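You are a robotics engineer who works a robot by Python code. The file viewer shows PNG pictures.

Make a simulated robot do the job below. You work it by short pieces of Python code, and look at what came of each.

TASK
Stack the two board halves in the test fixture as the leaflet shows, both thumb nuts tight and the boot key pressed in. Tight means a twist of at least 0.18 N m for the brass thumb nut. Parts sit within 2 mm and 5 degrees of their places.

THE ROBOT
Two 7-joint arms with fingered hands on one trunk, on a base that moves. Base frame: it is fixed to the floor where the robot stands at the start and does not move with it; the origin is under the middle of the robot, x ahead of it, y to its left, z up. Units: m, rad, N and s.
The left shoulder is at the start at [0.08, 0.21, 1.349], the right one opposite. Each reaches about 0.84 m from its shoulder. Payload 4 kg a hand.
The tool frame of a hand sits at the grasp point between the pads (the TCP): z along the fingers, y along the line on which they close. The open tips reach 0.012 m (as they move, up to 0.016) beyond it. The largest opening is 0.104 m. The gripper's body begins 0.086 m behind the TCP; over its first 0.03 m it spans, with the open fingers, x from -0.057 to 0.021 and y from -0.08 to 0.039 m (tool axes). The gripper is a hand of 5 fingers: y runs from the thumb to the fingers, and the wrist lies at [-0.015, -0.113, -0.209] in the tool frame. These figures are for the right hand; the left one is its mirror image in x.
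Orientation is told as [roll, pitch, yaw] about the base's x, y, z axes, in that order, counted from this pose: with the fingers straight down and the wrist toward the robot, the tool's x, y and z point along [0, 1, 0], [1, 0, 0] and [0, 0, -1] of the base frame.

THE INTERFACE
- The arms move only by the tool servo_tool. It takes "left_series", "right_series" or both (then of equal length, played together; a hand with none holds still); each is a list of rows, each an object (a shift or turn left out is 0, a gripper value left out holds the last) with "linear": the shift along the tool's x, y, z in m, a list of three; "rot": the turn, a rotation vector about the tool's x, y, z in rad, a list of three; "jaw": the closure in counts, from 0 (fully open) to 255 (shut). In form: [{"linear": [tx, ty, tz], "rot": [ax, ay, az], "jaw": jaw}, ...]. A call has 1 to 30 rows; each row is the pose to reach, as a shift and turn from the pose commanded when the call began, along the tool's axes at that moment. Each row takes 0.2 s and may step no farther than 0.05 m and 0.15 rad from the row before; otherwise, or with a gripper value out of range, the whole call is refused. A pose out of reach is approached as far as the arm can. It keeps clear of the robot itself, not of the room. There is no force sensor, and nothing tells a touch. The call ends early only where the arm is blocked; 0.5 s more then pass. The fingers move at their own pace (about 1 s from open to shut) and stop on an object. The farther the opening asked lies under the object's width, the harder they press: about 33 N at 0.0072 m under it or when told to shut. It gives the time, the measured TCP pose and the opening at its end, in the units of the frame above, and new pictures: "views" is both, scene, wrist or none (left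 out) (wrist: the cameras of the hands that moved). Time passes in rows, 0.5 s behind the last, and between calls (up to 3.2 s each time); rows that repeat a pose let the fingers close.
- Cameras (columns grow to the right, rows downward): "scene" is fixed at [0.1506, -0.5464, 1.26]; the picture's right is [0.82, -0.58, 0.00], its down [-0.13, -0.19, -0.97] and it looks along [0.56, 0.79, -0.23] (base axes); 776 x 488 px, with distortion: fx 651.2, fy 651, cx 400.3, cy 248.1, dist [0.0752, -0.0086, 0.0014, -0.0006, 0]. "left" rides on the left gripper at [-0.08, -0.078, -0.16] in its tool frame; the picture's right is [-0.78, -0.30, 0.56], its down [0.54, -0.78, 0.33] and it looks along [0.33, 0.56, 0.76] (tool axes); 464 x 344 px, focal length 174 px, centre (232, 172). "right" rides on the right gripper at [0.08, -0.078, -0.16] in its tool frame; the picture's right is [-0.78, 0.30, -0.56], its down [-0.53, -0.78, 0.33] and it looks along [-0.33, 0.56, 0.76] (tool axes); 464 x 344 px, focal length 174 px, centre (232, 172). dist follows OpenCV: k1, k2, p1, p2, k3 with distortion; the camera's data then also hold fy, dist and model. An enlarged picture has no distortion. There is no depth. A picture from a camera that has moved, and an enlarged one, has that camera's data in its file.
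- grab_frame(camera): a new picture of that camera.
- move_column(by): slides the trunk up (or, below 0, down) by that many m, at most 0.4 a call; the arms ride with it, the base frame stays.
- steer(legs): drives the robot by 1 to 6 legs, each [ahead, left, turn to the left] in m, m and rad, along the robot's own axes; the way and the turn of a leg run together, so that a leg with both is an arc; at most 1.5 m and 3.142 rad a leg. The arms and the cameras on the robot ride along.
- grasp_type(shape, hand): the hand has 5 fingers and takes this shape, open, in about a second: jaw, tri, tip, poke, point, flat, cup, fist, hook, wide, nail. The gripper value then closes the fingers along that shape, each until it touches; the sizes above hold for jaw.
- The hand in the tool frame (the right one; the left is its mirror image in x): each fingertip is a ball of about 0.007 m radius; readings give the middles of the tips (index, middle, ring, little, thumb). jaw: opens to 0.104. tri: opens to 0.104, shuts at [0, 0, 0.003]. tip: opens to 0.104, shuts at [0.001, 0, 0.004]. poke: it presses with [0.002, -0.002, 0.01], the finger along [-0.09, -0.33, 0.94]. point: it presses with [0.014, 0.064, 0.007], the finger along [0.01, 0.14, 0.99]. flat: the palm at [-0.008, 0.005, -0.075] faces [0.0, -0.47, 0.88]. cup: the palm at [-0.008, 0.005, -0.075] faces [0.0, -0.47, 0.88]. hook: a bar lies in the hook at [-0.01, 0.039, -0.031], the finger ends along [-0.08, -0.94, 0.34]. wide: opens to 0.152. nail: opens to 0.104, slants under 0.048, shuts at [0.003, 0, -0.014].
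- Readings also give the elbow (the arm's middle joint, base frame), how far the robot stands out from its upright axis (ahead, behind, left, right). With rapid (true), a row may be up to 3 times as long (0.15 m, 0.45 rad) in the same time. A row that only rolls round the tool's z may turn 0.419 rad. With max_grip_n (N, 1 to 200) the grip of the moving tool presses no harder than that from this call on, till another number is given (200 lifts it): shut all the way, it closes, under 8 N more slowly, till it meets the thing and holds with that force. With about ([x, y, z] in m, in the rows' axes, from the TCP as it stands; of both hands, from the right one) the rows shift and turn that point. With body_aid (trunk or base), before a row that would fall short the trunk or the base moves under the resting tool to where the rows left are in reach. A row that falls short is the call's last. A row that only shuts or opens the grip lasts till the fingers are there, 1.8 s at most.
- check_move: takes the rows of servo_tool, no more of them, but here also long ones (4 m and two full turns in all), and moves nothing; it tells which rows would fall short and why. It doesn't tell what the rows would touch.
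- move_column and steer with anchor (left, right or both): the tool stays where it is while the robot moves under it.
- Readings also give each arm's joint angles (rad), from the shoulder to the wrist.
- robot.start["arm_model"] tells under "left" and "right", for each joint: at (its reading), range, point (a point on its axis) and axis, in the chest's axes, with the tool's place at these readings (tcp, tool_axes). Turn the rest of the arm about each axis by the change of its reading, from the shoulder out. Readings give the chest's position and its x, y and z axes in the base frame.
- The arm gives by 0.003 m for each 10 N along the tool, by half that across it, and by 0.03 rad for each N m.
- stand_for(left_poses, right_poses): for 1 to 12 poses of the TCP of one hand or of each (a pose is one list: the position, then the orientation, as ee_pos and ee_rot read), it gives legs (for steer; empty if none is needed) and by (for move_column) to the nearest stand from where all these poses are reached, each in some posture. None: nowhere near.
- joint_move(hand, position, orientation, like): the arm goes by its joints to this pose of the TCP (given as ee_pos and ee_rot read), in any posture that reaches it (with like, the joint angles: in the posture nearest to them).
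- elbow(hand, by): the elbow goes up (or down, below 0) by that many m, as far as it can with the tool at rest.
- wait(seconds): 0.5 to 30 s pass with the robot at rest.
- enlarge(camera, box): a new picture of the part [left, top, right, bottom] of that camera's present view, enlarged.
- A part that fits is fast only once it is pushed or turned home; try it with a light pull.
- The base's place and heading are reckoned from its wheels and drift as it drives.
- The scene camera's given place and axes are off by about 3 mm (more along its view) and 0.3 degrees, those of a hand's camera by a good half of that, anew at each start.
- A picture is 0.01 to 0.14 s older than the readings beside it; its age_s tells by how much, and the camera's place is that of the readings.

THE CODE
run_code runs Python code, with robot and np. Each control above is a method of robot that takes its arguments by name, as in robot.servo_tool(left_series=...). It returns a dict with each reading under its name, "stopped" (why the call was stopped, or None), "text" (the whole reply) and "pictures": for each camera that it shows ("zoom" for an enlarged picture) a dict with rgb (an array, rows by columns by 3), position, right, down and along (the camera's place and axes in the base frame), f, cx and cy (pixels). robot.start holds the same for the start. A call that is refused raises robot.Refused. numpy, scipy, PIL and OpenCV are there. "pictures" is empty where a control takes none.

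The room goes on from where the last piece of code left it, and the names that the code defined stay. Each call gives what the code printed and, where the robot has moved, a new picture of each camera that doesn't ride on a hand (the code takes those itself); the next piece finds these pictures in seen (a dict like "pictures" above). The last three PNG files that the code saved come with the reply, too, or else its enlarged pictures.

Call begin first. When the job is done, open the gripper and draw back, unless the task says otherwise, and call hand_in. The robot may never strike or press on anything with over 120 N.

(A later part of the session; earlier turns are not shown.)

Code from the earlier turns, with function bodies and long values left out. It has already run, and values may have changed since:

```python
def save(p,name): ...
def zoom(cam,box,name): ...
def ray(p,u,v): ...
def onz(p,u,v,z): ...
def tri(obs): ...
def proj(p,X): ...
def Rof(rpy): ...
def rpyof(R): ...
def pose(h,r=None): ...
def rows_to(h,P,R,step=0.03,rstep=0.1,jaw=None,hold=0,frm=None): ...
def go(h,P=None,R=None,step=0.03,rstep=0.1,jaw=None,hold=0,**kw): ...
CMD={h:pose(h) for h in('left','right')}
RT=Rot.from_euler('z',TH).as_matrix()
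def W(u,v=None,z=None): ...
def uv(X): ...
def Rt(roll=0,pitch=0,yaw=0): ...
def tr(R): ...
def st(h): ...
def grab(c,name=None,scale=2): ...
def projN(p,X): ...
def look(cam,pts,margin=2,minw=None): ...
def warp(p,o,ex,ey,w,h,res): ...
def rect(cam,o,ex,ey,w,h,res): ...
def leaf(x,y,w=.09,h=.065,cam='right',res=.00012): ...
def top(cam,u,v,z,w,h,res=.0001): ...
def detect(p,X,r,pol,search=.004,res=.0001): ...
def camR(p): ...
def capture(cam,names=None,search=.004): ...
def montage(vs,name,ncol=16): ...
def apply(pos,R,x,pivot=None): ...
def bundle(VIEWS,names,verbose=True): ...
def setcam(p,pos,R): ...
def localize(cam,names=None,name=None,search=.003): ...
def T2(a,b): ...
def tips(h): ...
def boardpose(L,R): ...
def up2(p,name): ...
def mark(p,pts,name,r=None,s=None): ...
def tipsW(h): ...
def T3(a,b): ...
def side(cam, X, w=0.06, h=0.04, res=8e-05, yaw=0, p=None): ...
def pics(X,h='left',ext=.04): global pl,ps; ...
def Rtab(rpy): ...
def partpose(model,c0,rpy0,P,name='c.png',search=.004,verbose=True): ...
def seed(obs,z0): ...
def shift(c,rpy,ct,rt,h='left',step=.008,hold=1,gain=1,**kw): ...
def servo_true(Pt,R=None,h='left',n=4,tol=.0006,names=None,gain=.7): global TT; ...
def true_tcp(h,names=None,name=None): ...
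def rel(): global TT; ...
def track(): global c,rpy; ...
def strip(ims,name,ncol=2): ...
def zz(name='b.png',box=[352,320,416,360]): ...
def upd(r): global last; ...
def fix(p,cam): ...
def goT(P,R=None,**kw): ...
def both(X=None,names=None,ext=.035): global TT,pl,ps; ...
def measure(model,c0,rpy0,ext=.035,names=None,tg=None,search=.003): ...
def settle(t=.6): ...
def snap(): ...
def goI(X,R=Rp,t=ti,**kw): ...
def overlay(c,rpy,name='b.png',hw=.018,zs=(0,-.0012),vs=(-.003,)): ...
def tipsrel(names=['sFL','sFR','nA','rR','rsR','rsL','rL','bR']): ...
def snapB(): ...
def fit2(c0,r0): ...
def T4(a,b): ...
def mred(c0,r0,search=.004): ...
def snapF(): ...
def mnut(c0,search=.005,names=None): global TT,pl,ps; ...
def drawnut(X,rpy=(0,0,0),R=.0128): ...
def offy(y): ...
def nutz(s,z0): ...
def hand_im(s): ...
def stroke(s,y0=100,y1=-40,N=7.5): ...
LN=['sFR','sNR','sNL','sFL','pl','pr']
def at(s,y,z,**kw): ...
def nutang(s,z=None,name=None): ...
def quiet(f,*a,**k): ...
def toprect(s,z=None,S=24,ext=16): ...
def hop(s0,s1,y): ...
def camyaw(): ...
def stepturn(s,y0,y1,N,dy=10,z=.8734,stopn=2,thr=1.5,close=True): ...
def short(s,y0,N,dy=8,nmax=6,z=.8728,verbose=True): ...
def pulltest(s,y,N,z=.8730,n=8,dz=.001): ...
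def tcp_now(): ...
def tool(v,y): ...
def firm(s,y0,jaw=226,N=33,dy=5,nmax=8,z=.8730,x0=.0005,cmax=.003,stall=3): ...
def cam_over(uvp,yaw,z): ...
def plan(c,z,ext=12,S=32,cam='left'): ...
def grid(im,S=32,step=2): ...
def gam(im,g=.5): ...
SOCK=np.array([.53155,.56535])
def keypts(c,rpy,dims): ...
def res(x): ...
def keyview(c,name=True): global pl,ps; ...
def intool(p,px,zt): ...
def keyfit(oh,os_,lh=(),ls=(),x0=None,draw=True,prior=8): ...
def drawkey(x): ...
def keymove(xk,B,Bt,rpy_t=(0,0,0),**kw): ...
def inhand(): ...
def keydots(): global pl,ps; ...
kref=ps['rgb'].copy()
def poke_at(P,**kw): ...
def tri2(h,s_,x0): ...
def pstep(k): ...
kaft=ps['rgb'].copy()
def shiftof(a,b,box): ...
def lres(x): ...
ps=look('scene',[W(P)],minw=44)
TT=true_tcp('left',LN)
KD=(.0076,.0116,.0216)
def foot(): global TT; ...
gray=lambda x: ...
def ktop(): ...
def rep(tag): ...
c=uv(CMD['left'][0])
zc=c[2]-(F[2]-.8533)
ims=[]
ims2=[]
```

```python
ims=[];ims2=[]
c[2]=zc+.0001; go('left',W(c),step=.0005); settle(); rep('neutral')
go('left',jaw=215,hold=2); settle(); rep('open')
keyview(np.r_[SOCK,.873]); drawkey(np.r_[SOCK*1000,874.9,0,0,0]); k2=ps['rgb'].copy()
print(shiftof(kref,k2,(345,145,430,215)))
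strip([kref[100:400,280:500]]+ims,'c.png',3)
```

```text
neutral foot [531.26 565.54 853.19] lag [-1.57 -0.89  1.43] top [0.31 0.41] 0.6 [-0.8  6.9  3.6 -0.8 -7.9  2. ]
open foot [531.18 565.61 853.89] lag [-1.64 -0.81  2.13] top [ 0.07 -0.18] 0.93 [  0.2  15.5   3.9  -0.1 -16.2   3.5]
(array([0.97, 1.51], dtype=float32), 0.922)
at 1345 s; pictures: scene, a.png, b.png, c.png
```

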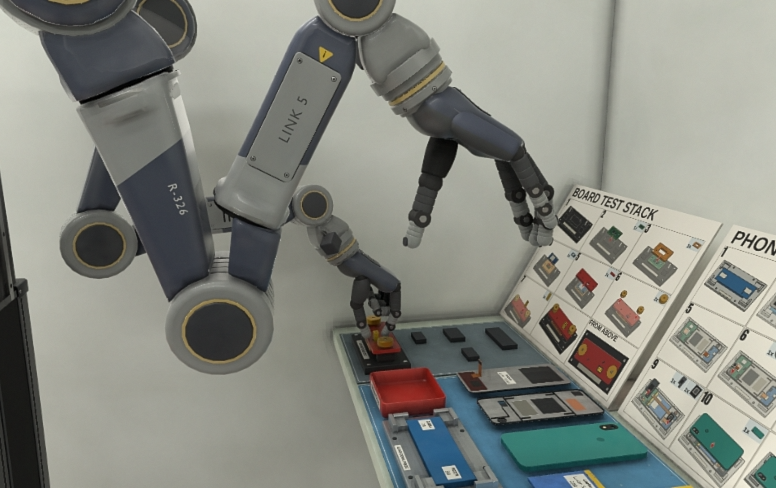

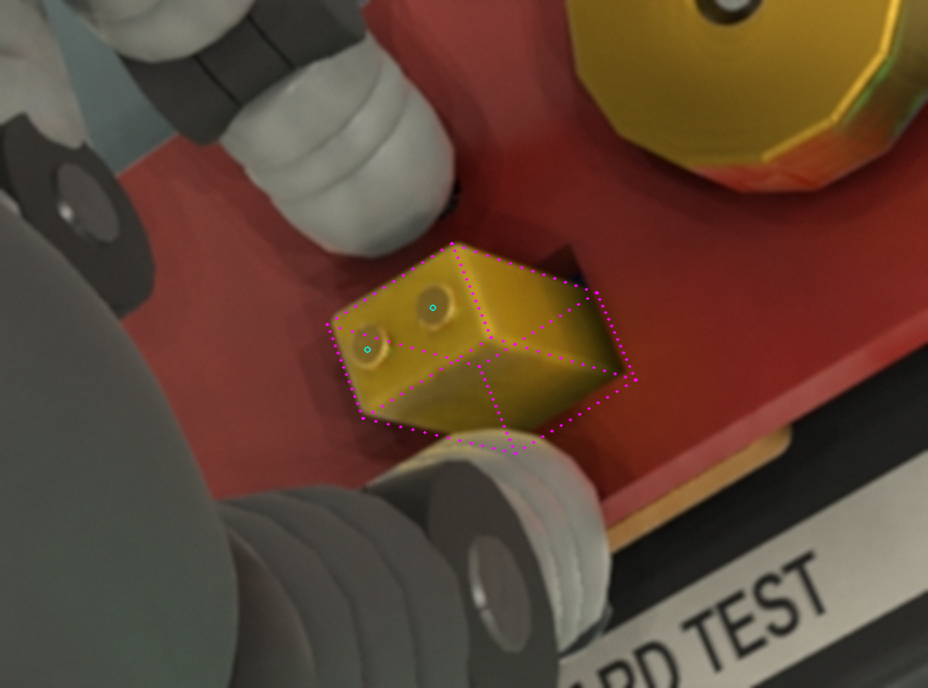

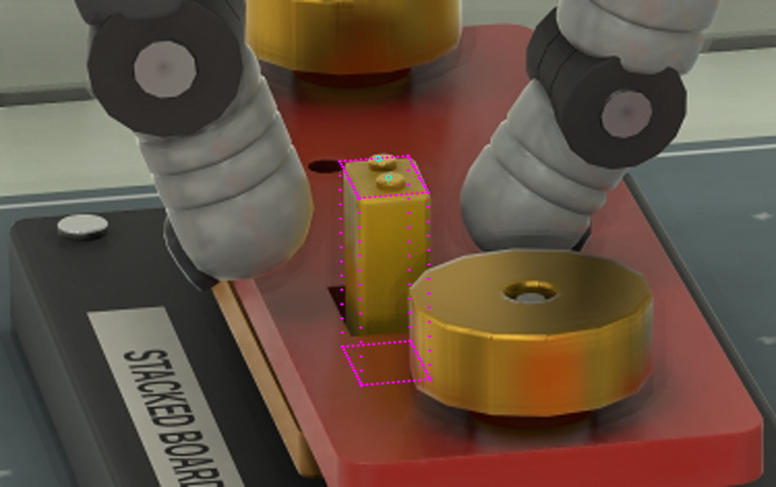

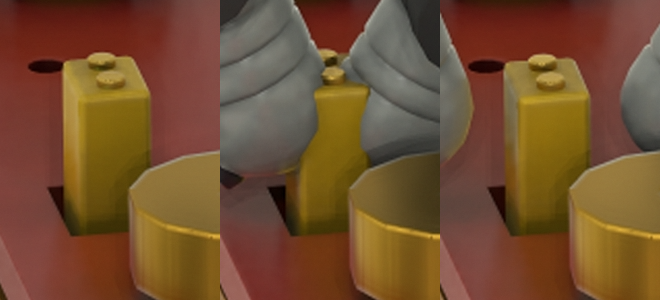

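```python
ims=[k2[100:400,280:500]];ims2=[]
print(uv(TT[0])*1000)
c[1]-=.0006; c[2]-=.0004
go('left',W(c),step=.0005); settle(); rep('open')
go('left',jaw=255,max_grip_n=2); settle(); rep('closed')
for k in(1,2,3):
    go('left',W(c+[0,0,.0007*k]),step=.0005); settle(); rep(k)
    if ktop()[0][1]>.9: break
strip(ims,'b.png',6)
```

```text
[532.9841 567.9469 875.4511]
open foot [530.89 564.85 853.29] lag [-1.94 -0.98  1.94] top [ 0.07 -0.18] 0.93 [  0.2  15.5   3.9  -0.1 -16.2   3.5]
closed foot [530.83 564.8  853.56] lag [-1.97 -1.    2.2 ] top [-0.34 -0.19] 0.81 [ -0.3   7.8   4.2   0.2 -10.1   1.9]
1 foot [530.76 565.01 854.1 ] lag [-2.03 -0.78  2.03] top [-0.35  0.22] 0.82 [ -0.9   7.2   5.2   0.2 -10.1   1.9]
2 foot [531.64 565.05 854.11] lag [-1.15 -0.79  1.35] top [0.24 0.39] 0.79 [ -0.9   7.2   5.2   0.2 -10.1   1.9]
3 foot [531.52 564.56 855.84] lag [-1.29 -1.25  2.38] top [0.48 1.76] 0.78 [ -0.9   7.2   5.2   0.2 -10.1   1.9]
at 1352 s; pictures: scene, b.png
```

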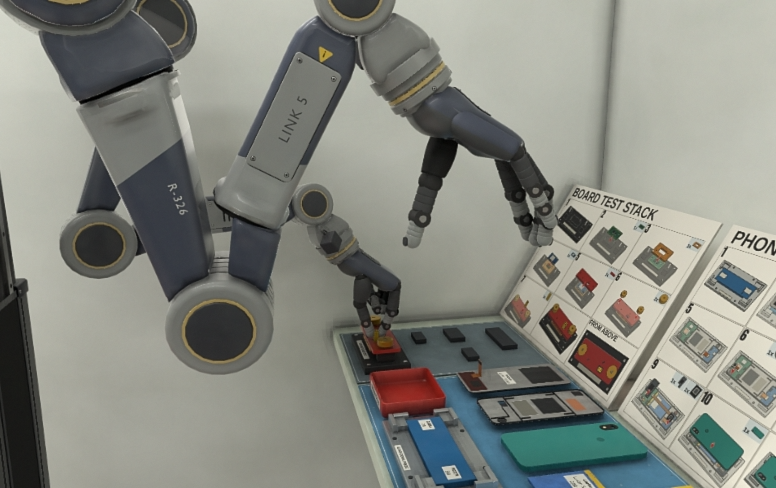

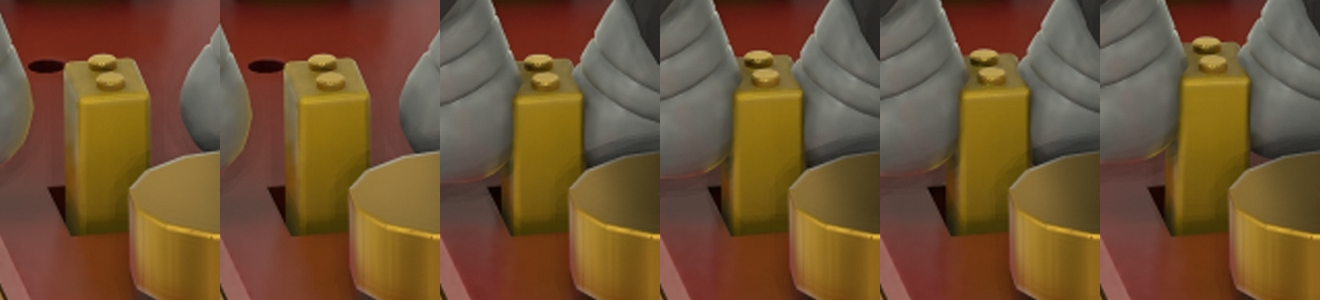

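```python
ims=[k2[100:400,280:500]];ims2=[]
R_=CMD['left'][1]
go('left',W(c+[0,.0005,.0006]),RT@Rtab((0,0,4))@RT.T@R_,step=.0005,rstep=.03); settle(); rep('turned')
go('left',jaw=215,hold=2); settle(); rep('open')
keyview(np.r_[SOCK,.873]); drawkey(np.r_[SOCK*1000,874.9,0,0,0]); k3=ps['rgb'].copy()
print(shiftof(k2,k3,(345,145,430,215)))
strip(ims,'c.png',3)
```

```text
turned foot [531.3  564.34 853.92] lag [-1.73 -1.81  1.96] top [ 0.08 -0.18] 0.8 [ -0.9   7.2   5.2   0.2 -10.1   1.9]
open foot [531.28 564.36 853.82] lag [-1.74 -1.79  1.86] top [-0.11 -0.43] 0.95 [  0.6  14.6   4.4   0.3 -16.    3. ]
(array([-1.44,  2.23], dtype=float32), 0.986)
at 1356 s; pictures: scene, a.png, b.png, c.png
```

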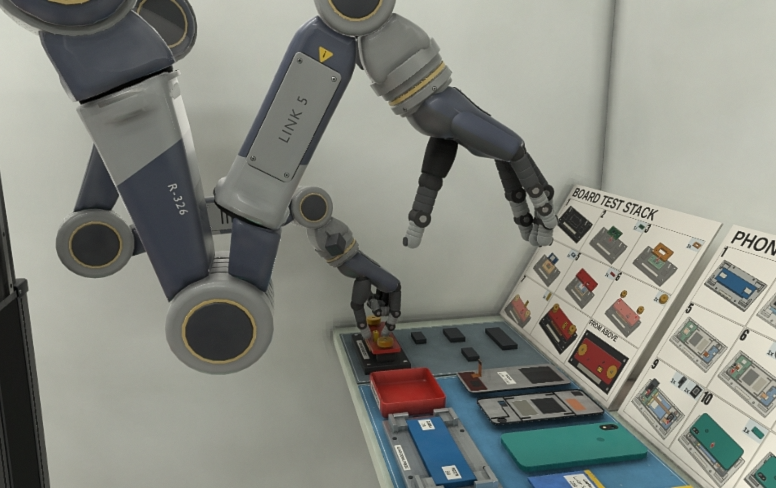

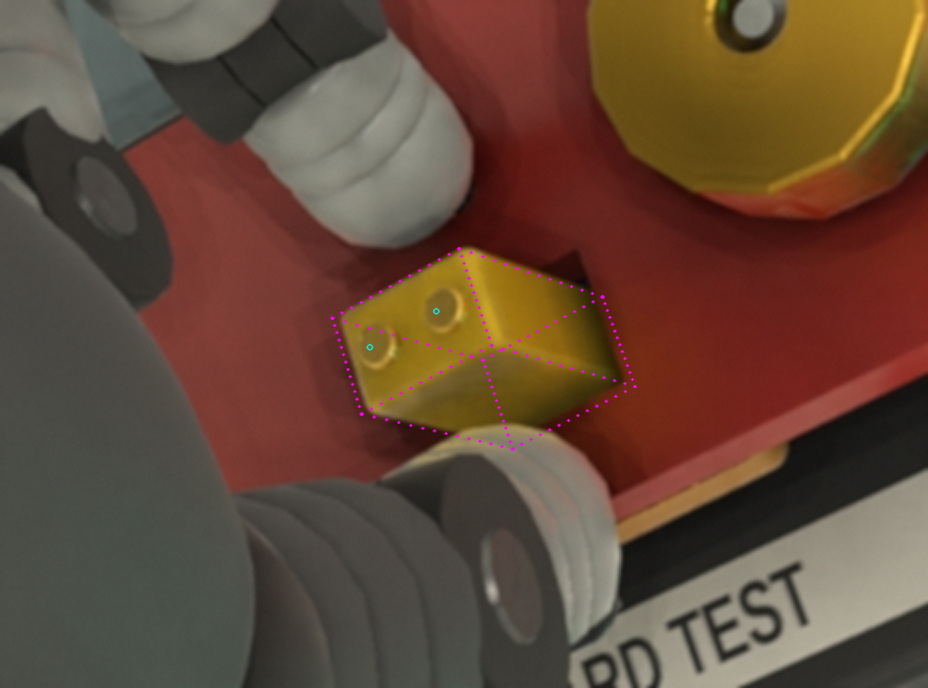

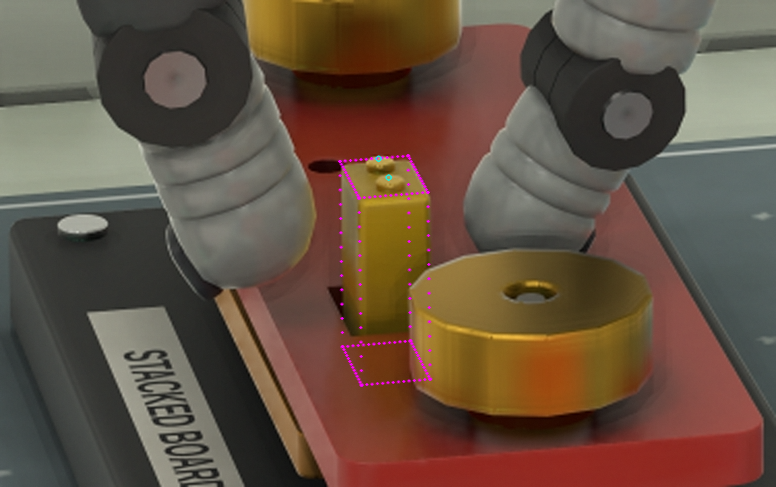

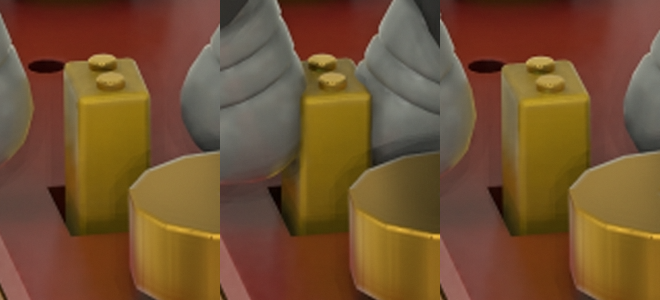

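```python
go('left',W(uv(CMD['left'][0])+[0,0,.02]),step=.003)
go('left',W([.533,.567,.935]),Rt(0,0,0),step=.01)
r=upd(robot.grasp_type(shape='poke',hand='left'))
go('left',jaw=255,max_grip_n=200)
OP=np.array([-.0041,-.0027,.0008])
poke_at(np.r_[SOCK,.915],step=.005,rstep=.05)
poke_at(np.r_[SOCK,.880],step=.005); settle()
print(tips('left')[0])
TT=true_tcp('left',LN); print('tcp',uv(TT[0])*1000,'cmd',uv(CMD['left'][0])*1000)
keyview(np.r_[SOCK,.873]); k4=ps['rgb'].copy(); print(shiftof(k3,k4,(345,180,430,240)))
```

```text
[-2.5  0.5  3.3]
left loc n 3 shift uvz mm [-0.24  0.02 -0.45] rot mrad [1.5 0.5 0.4] med err 0.08 {}
tcp [532.1824 570.0804 890.9715] cmd [534.2694 570.972  889.077 ]
(array([ 0.25, -0.24], dtype=float32), 0.659)
at 1366 s; pictures: scene, a.png, b.png
```

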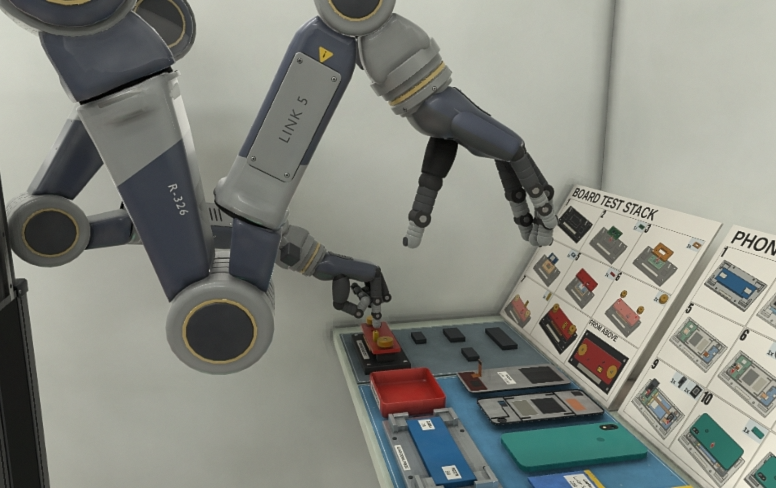

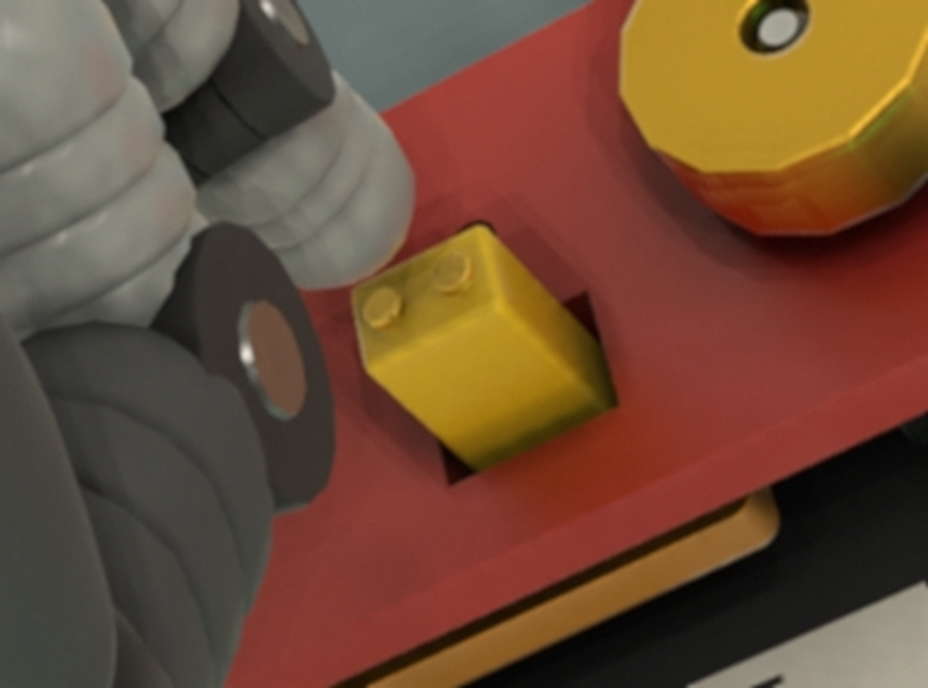

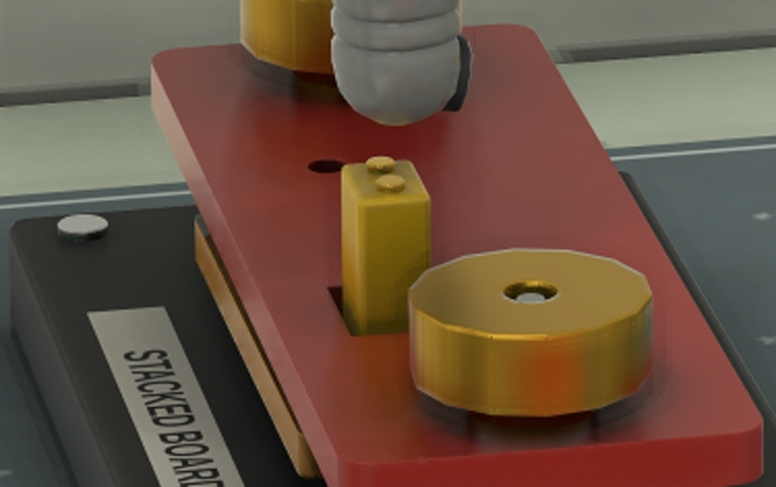

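```python
def kedges(im):
    g=im[...,1].astype(float)
    def edge(rows,x0,x1,sg):
        pr=g[rows[0]:rows[1],x0:x1].mean(0); d=sg*np.gradient(pr); i=d.argmax(); w=np.clip(d[max(i-2,0):i+3],0,None); return x0+(w*np.arange(max(i-2,0),i+3)).sum()/w.sum()
    L=edge((215,245),325,355,1); R=edge((215,245),418,445,-1); Lb=edge((255,280),325,356,1)
    pr=g[190:222,372:415].mean(1); d=np.gradient(pr); i=d.argmax(); w=np.clip(d[max(i-2,0):i+3],0,None); T=190+(w*np.arange(max(i-2,0),i+3)).sum()/w.sum()
    return np.round([L,R,Lb,T],2)
for n,im in(('ref',kref),('aft',kaft),('k2',k2),('k3',k3),('k4',k4)): print(n,kedges(im))
c=uv(CMD['left'][0])+[-.0012,-.0008,0]; TG=np.array([.5310,.5693])
go('left',W(c-[0,0,.004]),step=.002); settle()
ims=[]
def pstep(dz,fb=.5,ff=0):
    global TT
    c[0]+=ff
    go('left',W(c-[0,0,dz*.001]),step=.0007); settle()
    TT=quiet(true_tcp,'left',LN); P=uv(TT[0])
    im=look('scene',[W(np.r_[SOCK,.867])],minw=50)['rgb']; ims.append(im[100:360,290:480])
    print(dz,'tcp',(P*1000).round(2),'lag',((P-uv(CMD['left'][0]))*1000).round(2),kedges(im))
    c[:2]+=fb*(TG-P[:2])
for dz in(5,6,7): pstep(dz,.4)
for dz in(8,9,10,11,12): pstep(dz,.4,-.00015)
strip(ims,'a.png',8)
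```

```text
ref [342.87 430.98 343.19 190.8 ]
aft [336.02 423.54 336.71 190.78]
Traceback (most recent call last):
  File "code203", line 8, in <module>
    for n,im in(('ref',kref),('aft',kaft),('k2',k2),('k3',k3),('k4',k4)): print(n,kedges(im))
                                                                                  ~~~~~~^^^^
  File "code203", line 5, in kedges
    L=edge((215,245),325,355,1); R=edge((215,245),418,445,-1); Lb=edge((255,280),325,356,1)
                                                                  ~~~~^^^^^^^^^^^^^^^^^^^^^
  File "code203", line 4, in edge
    pr=g[rows[0]:rows[1],x0:x1].mean(0); d=sg*np.gradient(pr); i=d.argmax(); w=np.clip(d[max(i-2,0):i+3],0,None); return x0+(w*np.arange(max(i-2,0),i+3)).sum()/w.sum()
                                                                                                                             ~^~~~~~~~~~~~~~~~~~~~~~~~~~
ValueError: operands could not be broadcast together with shapes (3,) (5,)
at 1366 s; pictures: none, as the robot has not moved
```

```python
def pk(d):
    i=int(np.argmax(d[2:-2]))+2; w=np.clip(d[i-2:i+3],1e-6,None); return (w*np.arange(i-2,i+3)).sum()/w.sum()
def kedges(im):
    g=im[...,1].astype(float)
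    edge=lambda rows,x0,x1,sg: x0+pk(sg*np.gradient(g[rows[0]:rows[1],x0:x1].mean(0)))
    T=194+pk(-np.gradient(g[194:222,372:415].mean(1)))
    return np.round([edge((215,245),328,355,1),edge((215,245),418,442,-1),edge((255,280),328,356,1),T],2)
for n,im in(('ref',kref),('aft',kaft),('k2',k2),('k3',k3),('k4',k4)): print(n,kedges(im))
c=uv(CMD['left'][0])+[-.0012,-.0008,0]; TG=np.array([.5310,.5693])
go('left',W(c-[0,0,.004]),step=.002); settle()
ims=[]
def pstep(dz,fb=.5,ff=0):
    global TT
    c[0]+=ff
    go('left',W(c-[0,0,dz*.001]),step=.0007); settle()
    TT=quiet(true_tcp,'left',LN); P=uv(TT[0])
    im=look('scene',[W(np.r_[SOCK,.867])],minw=50)['rgb']; ims.append(im[100:360,290:480])
    print(dz,'tcp',(P*1000).round(2),'lag',((P-uv(CMD['left'][0]))*1000).round(2),kedges(im))
    c[:2]+=fb*(TG-P[:2])
for dz in(5,6,7): pstep(dz,.4)
for dz in(8,9,10,11,12): pstep(dz,.4,-.00015)
strip(ims,'a.png',8)
```

```text
ref [342.87 430.98 343.19 199.84]
aft [336.02 423.54 336.71 199.89]
k2 [343.95 430.2  344.92 201.92]
k3 [341.14 430.28 341.96 204.04]
k4 [341.13 430.25 341.39 203.9 ]
5 tcp [531.91 569.24 886.15] lag [-1.16 -0.93  2.07] [341.14 430.26 341.46 203.93]
6 tcp [531.63 568.54 885.65] lag [-1.07 -1.65  2.58] [341.14 430.29 341.44 204.03]
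7 tcp [530.76 570.17 884.37] lag [-1.7  -0.32  2.29] [341.13 430.05 341.86 203.06]
8 tcp [531.28 569.21 883.5 ] lag [-1.12 -0.94  2.42] [343.25 432.2  343.95 203.88]
9 tcp [531.06 569.48 883.09] lag [-1.08 -0.7   3.01] [343.02 431.91 343.46 203.2 ]
10 tcp [531.08 569.61 882.95] lag [-0.88 -0.5   3.88] [343.01 431.94 343.43 203.26]
11 tcp [531.55 569.25 882.52] lag [-0.23 -0.74  4.44] [341.44 430.22 342.87 204.33]
12 tcp [530.68 569.03 882.55] lag [-0.73 -0.98  5.47] [342.14 430.99 343.03 204.18]
at 1377 s; pictures: scene, a.png
```

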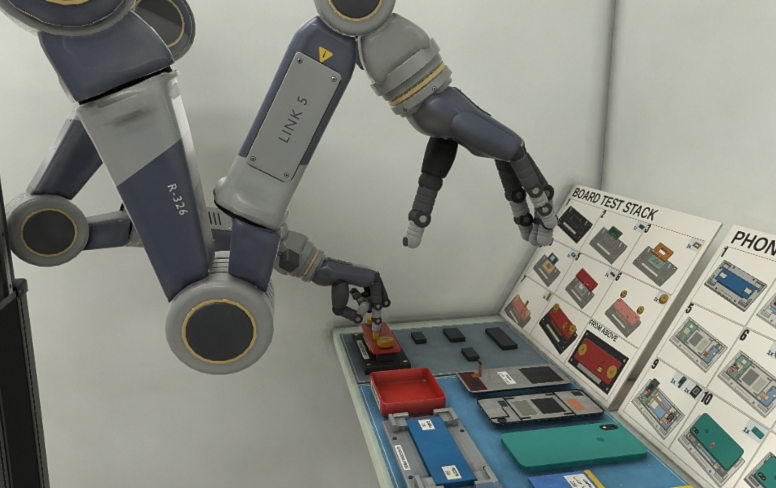

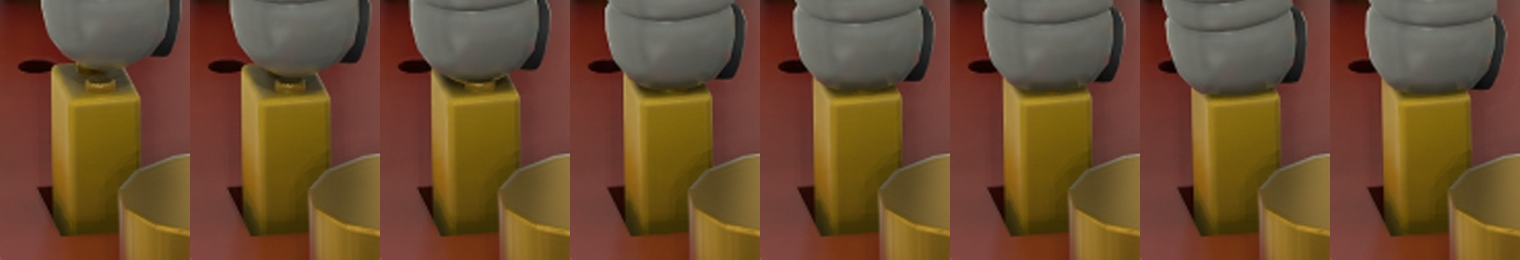

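```python
ims=[]
for dz in(13,14): pstep(dz,.3,-.00015)
for dz in(12.5,11,10,9,8,7): pstep(dz,.3,.00015)
go('left',W(c+[0,0,.001]),step=.002); settle()
quiet(localize,'left',LN); keyview(np.r_[SOCK,.873]); k5=ps['rgb'].copy(); print(kedges(k5)); drawkey(np.r_[SOCK*1000,874.9,0,0,0])
strip(ims,'c.png',8)
```

```text
13 tcp [530.47 568.94 882.38] lag [-0.91 -1.18  6.3 ] [340.96 429.81 341.51 204.55]
14 tcp [530.43 569.27 881.97] lag [-0.96 -0.95  6.89] [339.49 428.18 340.83 204.56]
12.5 tcp [530.44 569.22 882.25] lag [-1.28 -1.01  5.68] [338.8  427.58 339.44 204.46]
11 tcp [532.08 569.95 882.68] lag [ 0.05 -0.31  4.6 ] [332.51 419.36 333.86 204.  ]
10 tcp [533.18 566.93 882.87] lag [ 1.32 -3.13  3.79] [330.32 421.83 331.96 196.71]
9 tcp [532.01 568.78 883.07] lag [ 0.66 -2.    3.  ] [328.81 432.   330.64 213.  ]
8 tcp [532.14 568.43 883.54] lag [ 0.94 -2.5   2.47] [328.65 422.29 330.11 215.54]
7 tcp [529.12 570.11 884.02] lag [-1.89 -1.09  1.95] [342.47 421.34 333.   218.  ]
[348.17 420.03 353.4  216.  ]
at 1390 s; pictures: scene, a.png, b.png, c.png
```

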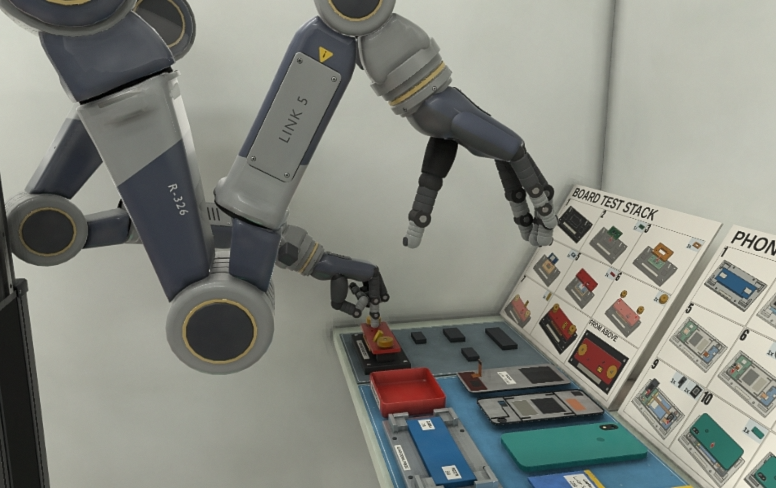

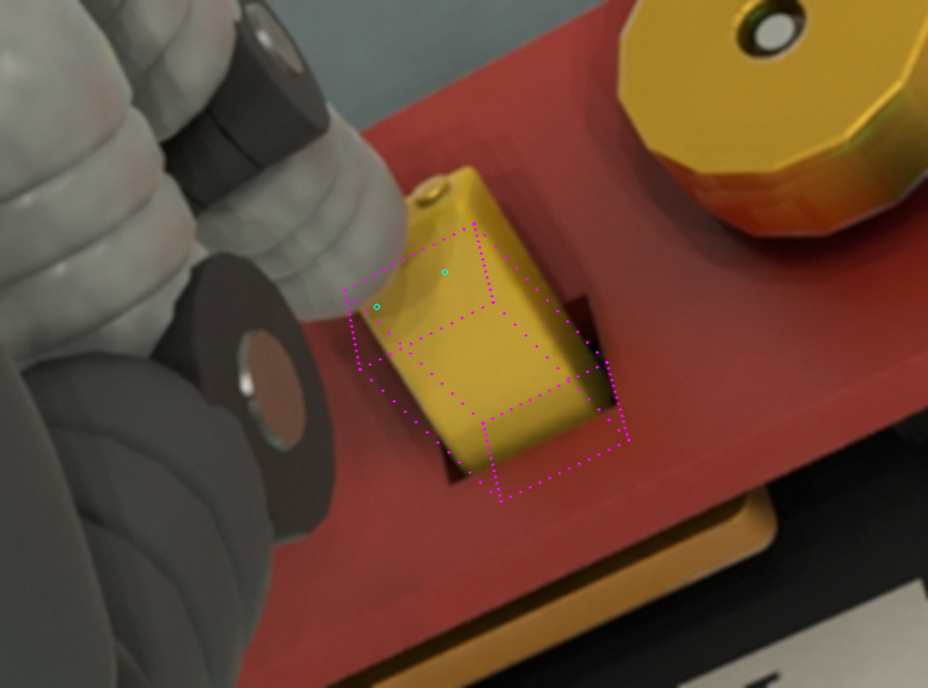

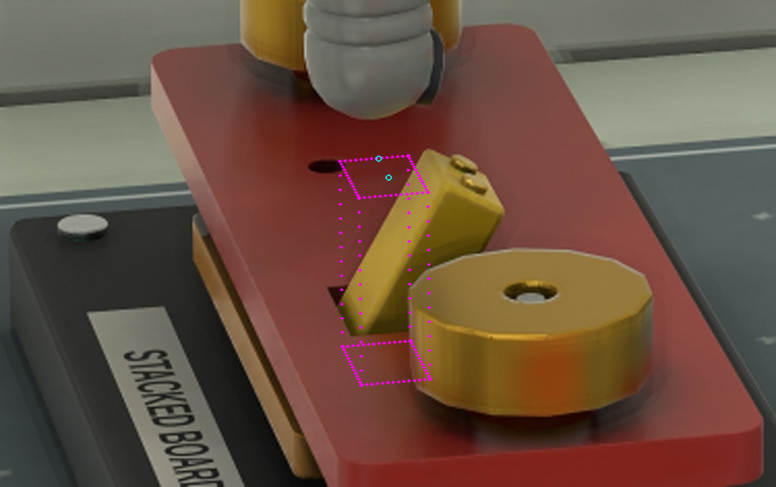

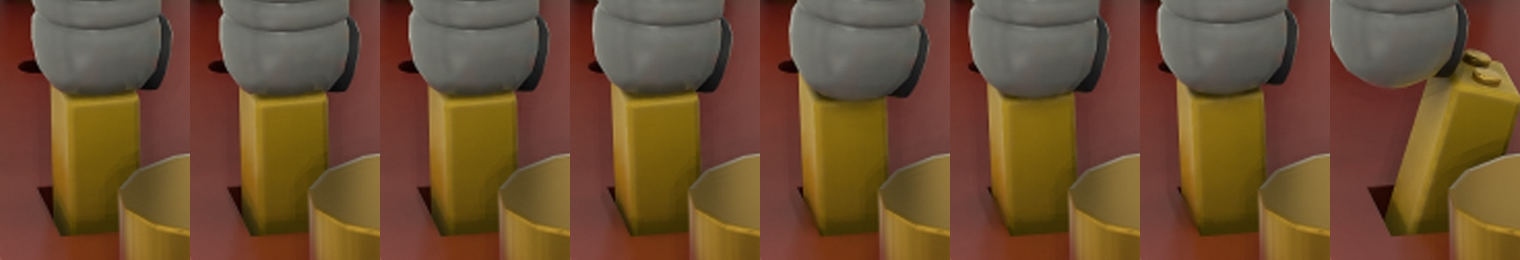

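```python
xk,B=keyfit({'dR':(430,190)},{'dL':(464,161),'dR':(476,181),'TNL':(426,147),'TFR':(506,211)},
 lh=[('TNL','BNL',(400,372)),('TNL','BNL',(460,468)),('TFR','BFR',(500,210)),('TFR','BFR',(560,300))],ls=[('TNL','BNL',(341,303)),('TNR','BNR',(366,332)),('TFR','BFR',(481,251))],x0=np.r_[540,565,873,0,30,0.],prior=100)
K=keypts(xk[:3]/1000,xk[3:],KD)
for k,v in K.items(): print(k,(v*1000).round(1))
```

```text
key top [540.62 565.56 873.79] rpy [ 0.4 28.8 -0.2] bottom [530.21 565.75 854.87] res 1.5
TFL [544.  571.3 872. ]
TFR [543.9 559.8 871.9]
TNR [537.2 559.8 875.6]
TNL [537.3 571.4 875.7]
BFL [533.6 571.5 853.1]
BFR [533.5 559.9 853. ]
BNR [526.8 560.  856.7]
BNL [526.9 571.6 856.7]
dL [541.1 568.6 874.7]
dR [541.1 562.6 874.7]
at 1390 s; pictures: a.png, b.png
```

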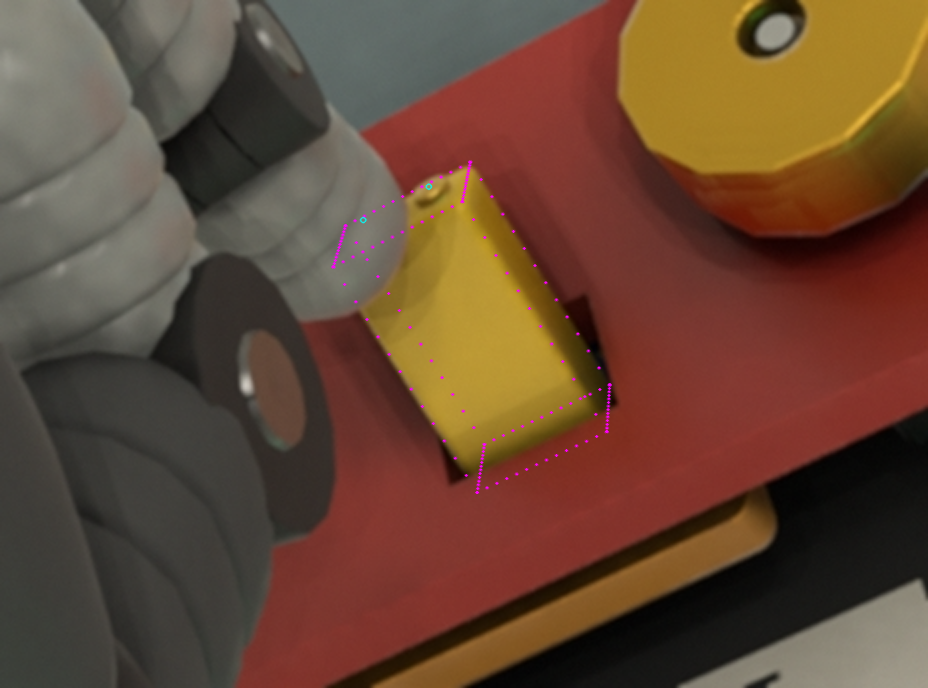

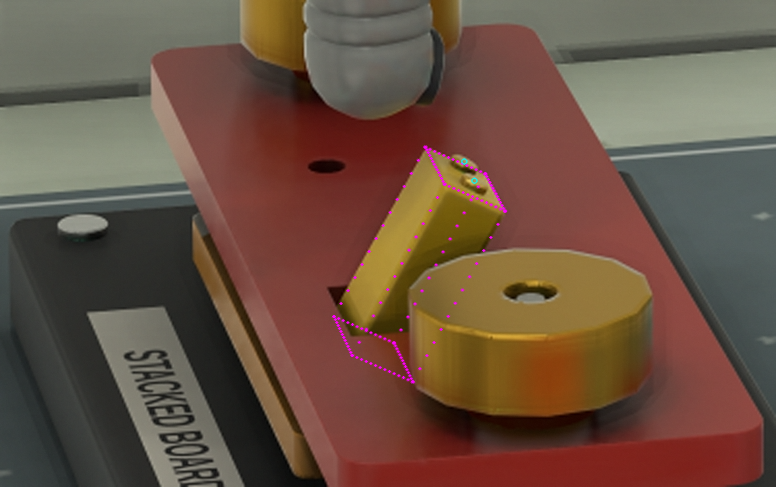

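```python
go('left',W(uv(CMD['left'][0])+[0,0,.015]),step=.004)
go('left',W([.536,.567,.935]),Rt(0,0,0),step=.01,rstep=.06)
r=upd(robot.grasp_type(shape='tip',hand='left'))
go('left',jaw=190,hold=3,max_grip_n=3); settle()
OT=np.array([-.0017,-.0010,.0017])
go('left',W(np.array([.5375,.5675,.893])-OT),step=.008); settle()
TT=true_tcp('left',LN); print(uv(TT[0])*1000,tips('left')[[0,4]].ravel())
c=uv(CMD['left'][0])+np.array([.5375,.5675,.8742])-uv(TT[0])
go('left',W(c),step=.003); settle()
TT=true_tcp('left',LN); print(uv(TT[0])*1000,tips('left')[[0,4]].ravel())
keyview(np.r_[SOCK,.873])
```

```text
left loc n 3 shift uvz mm [ 1.6   0.53 -0.79] rot mrad [ 0.3 -0.5 -0.3] med err 0.03 {}
[538.2833 567.6391 893.209 ] [ -0.9  19.6   3.7  -0.2 -21.2   3.7]
left loc n 3 shift uvz mm [-0.19  0.86  1.28] rot mrad [-0.1  0.   1.5] med err 0.03 {}
[536.5294 567.5724 874.4114] [ -0.9  19.6   3.7  -0.2 -21.2   3.7]
at 1402 s; pictures: scene, a.png, b.png
```

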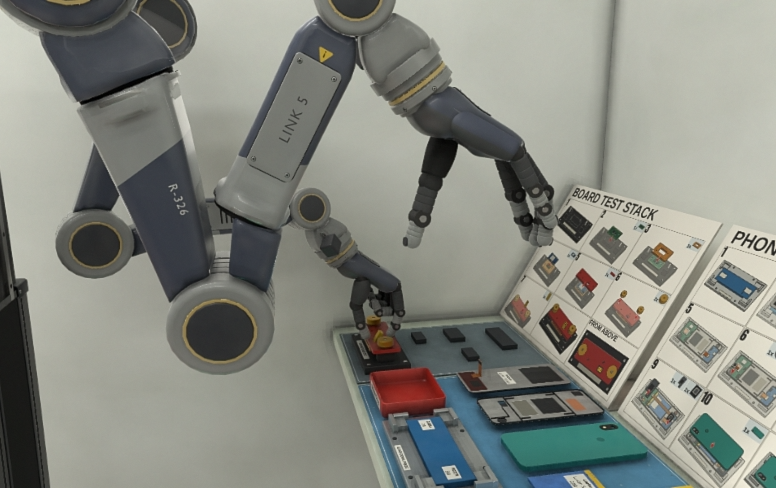

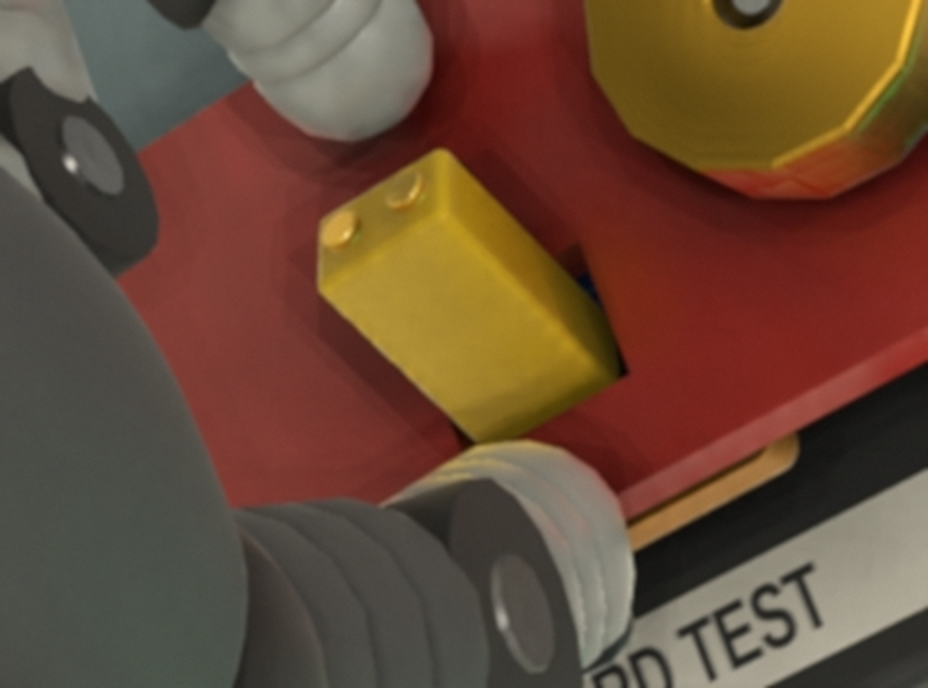

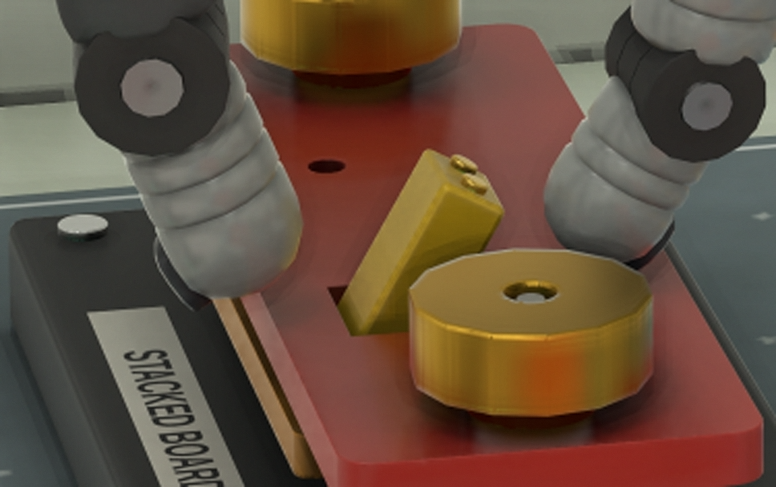

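```python
ims=[]
for d in(5,7.5,10,12,13.5):
    go('left',W(c-[d*.001,0,0]),step=.001); settle()
    ims.append(look('scene',[W(np.r_[SOCK,.867])],minw=50)['rgb'][100:360,260:600])
strip(ims,'a.png',5); print(tips('left')[[0,4]].ravel())
```

```text
[ -0.9  19.6   3.7  -0.2 -21.2   3.7]
at 1409 s; pictures: scene, a.png
```

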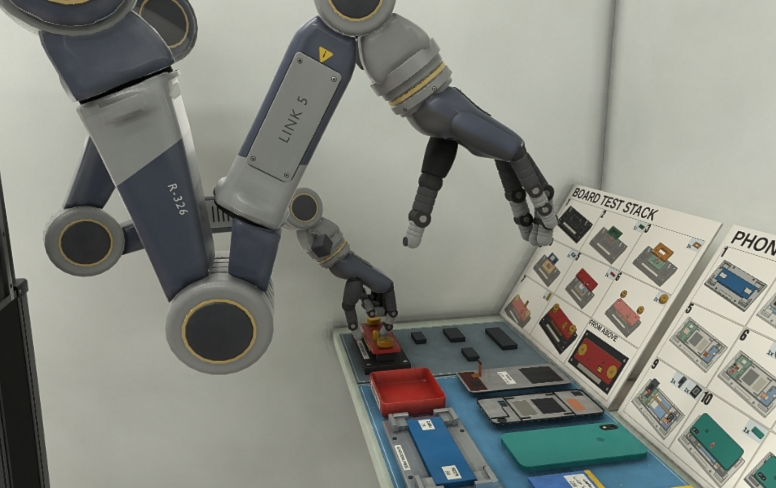

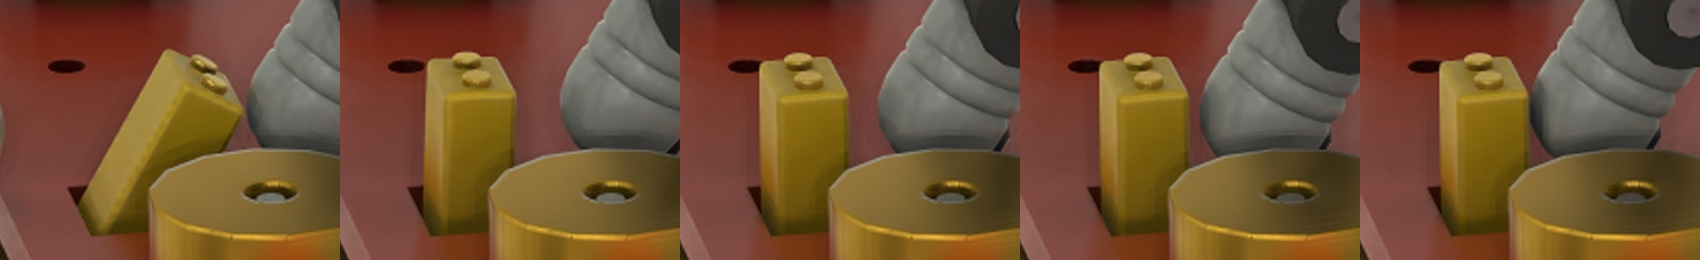

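```python
go('left',W(c-[.0043,0,-.001]),step=.002); go('left',jaw=212,hold=2); settle()
TT=true_tcp('left',LN); print(uv(TT[0])*1000,tips('left')[[0,4]].ravel())
keyview(np.r_[SOCK,.873]); k6=ps['rgb'].copy(); print(kedges(k6),'k2',kedges(k2),shiftof(k2,k6,(345,145,430,215))); drawkey(np.r_[SOCK*1000,874.9,0,0,0])
```

```text
left loc n 4 shift uvz mm [ 1.15  0.21 -1.36] rot mrad [-0.7 -0.2 -0.8] med err 0.05 {'pr': 0.62}
[532.7522 567.289  875.6971] [  0.7  16.1   3.7   0.5 -16.5   3.5]
[339.3  429.07 340.07 200.13] k2 [343.95 430.2  344.92 201.92] (array([-3.18, -0.97], dtype=float32), 0.979)
at 1413 s; pictures: scene, a.png, b.png
```

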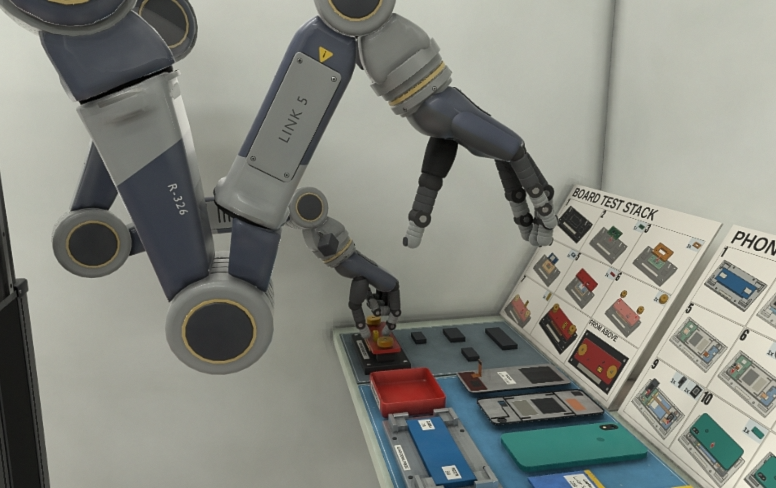

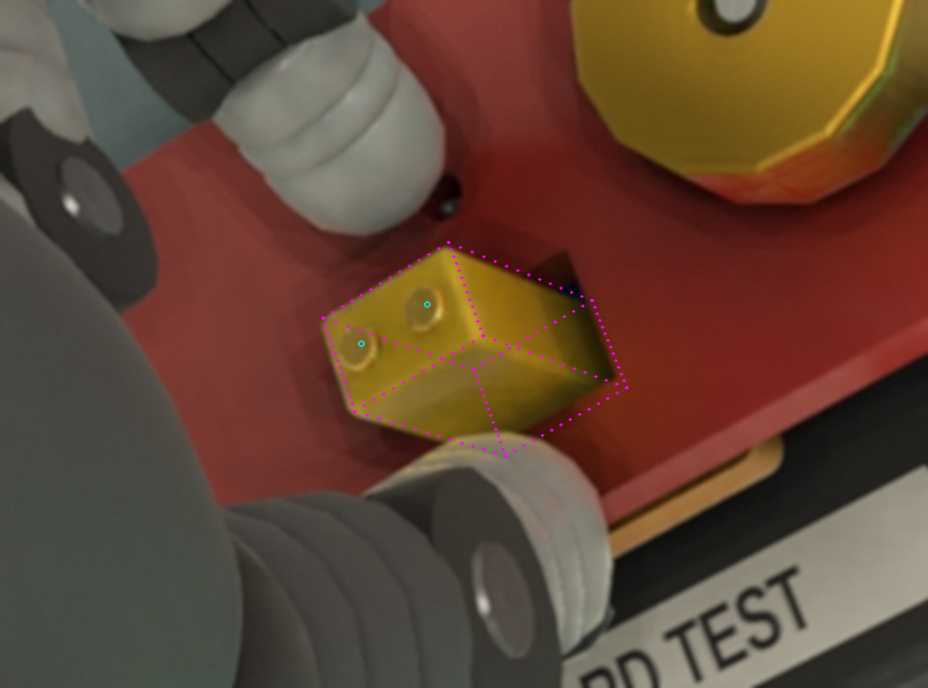

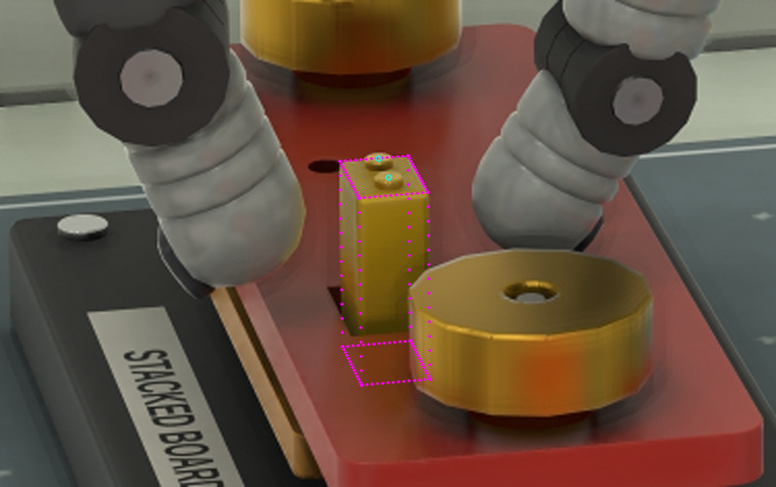

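```python
c=uv(CMD['left'][0])+[-.0002,-.0001,0]
go('left',W(c),step=.001); settle()
go('left',jaw=255,max_grip_n=5); settle()
ims=[];ims2=[]
def rep(tag):
    global TT
    TT=quiet(true_tcp,'left',LN); P=uv(TT[0]); k,s_,im=ktop(); ims.append(im[100:360,290:480]); ims2.append(look('left',[W(np.r_[SOCK,.868])],minw=40)['rgb'])
    print(tag,'tcp',(P*1000).round(2),'lag',((P-uv(CMD['left'][0]))*1000).round(2),'top',k,s_,tips('left')[[0,4]].ravel())
    return P,k
rep('closed')
for dz in(1,2,3,4):
    go('left',W(c-[0,0,.001*dz]),step=.0006); settle(); P,k=rep(dz)
    c[:2]+=.4*(np.array([.5325,.5673])-P[:2])
strip(ims,'b.png',5); strip(ims2,'a.png',3)
```

```text
closed tcp [532.45 566.55 875.13] lag [-1.47 -1.71  1.84] top [0.73 1.42] 0.84 [-0.4  9.7  4.2  0.4 -8.6  2.9]
1 tcp [532.39 566.96 874.03] lag [-1.53 -1.3   1.73] top [0.61 0.63] 0.82 [-0.4  9.7  4.2  0.4 -8.6  2.9]
2 tcp [532.1  566.71 873.58] lag [-1.86 -1.68  2.29] top [-0.17  0.05] 0.87 [ -0.9   8.9   4.1   0.  -10.1   3.7]
3 tcp [532.21 567.03 873.17] lag [-1.92 -1.6   2.87] top [-0.17  0.03] 0.88 [ -0.9   8.9   4.1   0.  -10.1   3.7]
4 tcp [532.96 567.11 872.82] lag [-1.28 -1.63  3.53] top [0.22 0.05] 0.86 [ -0.9   8.9   4.1   0.  -10.1   3.7]
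at 1421 s; pictures: scene, b.png, a.png
```

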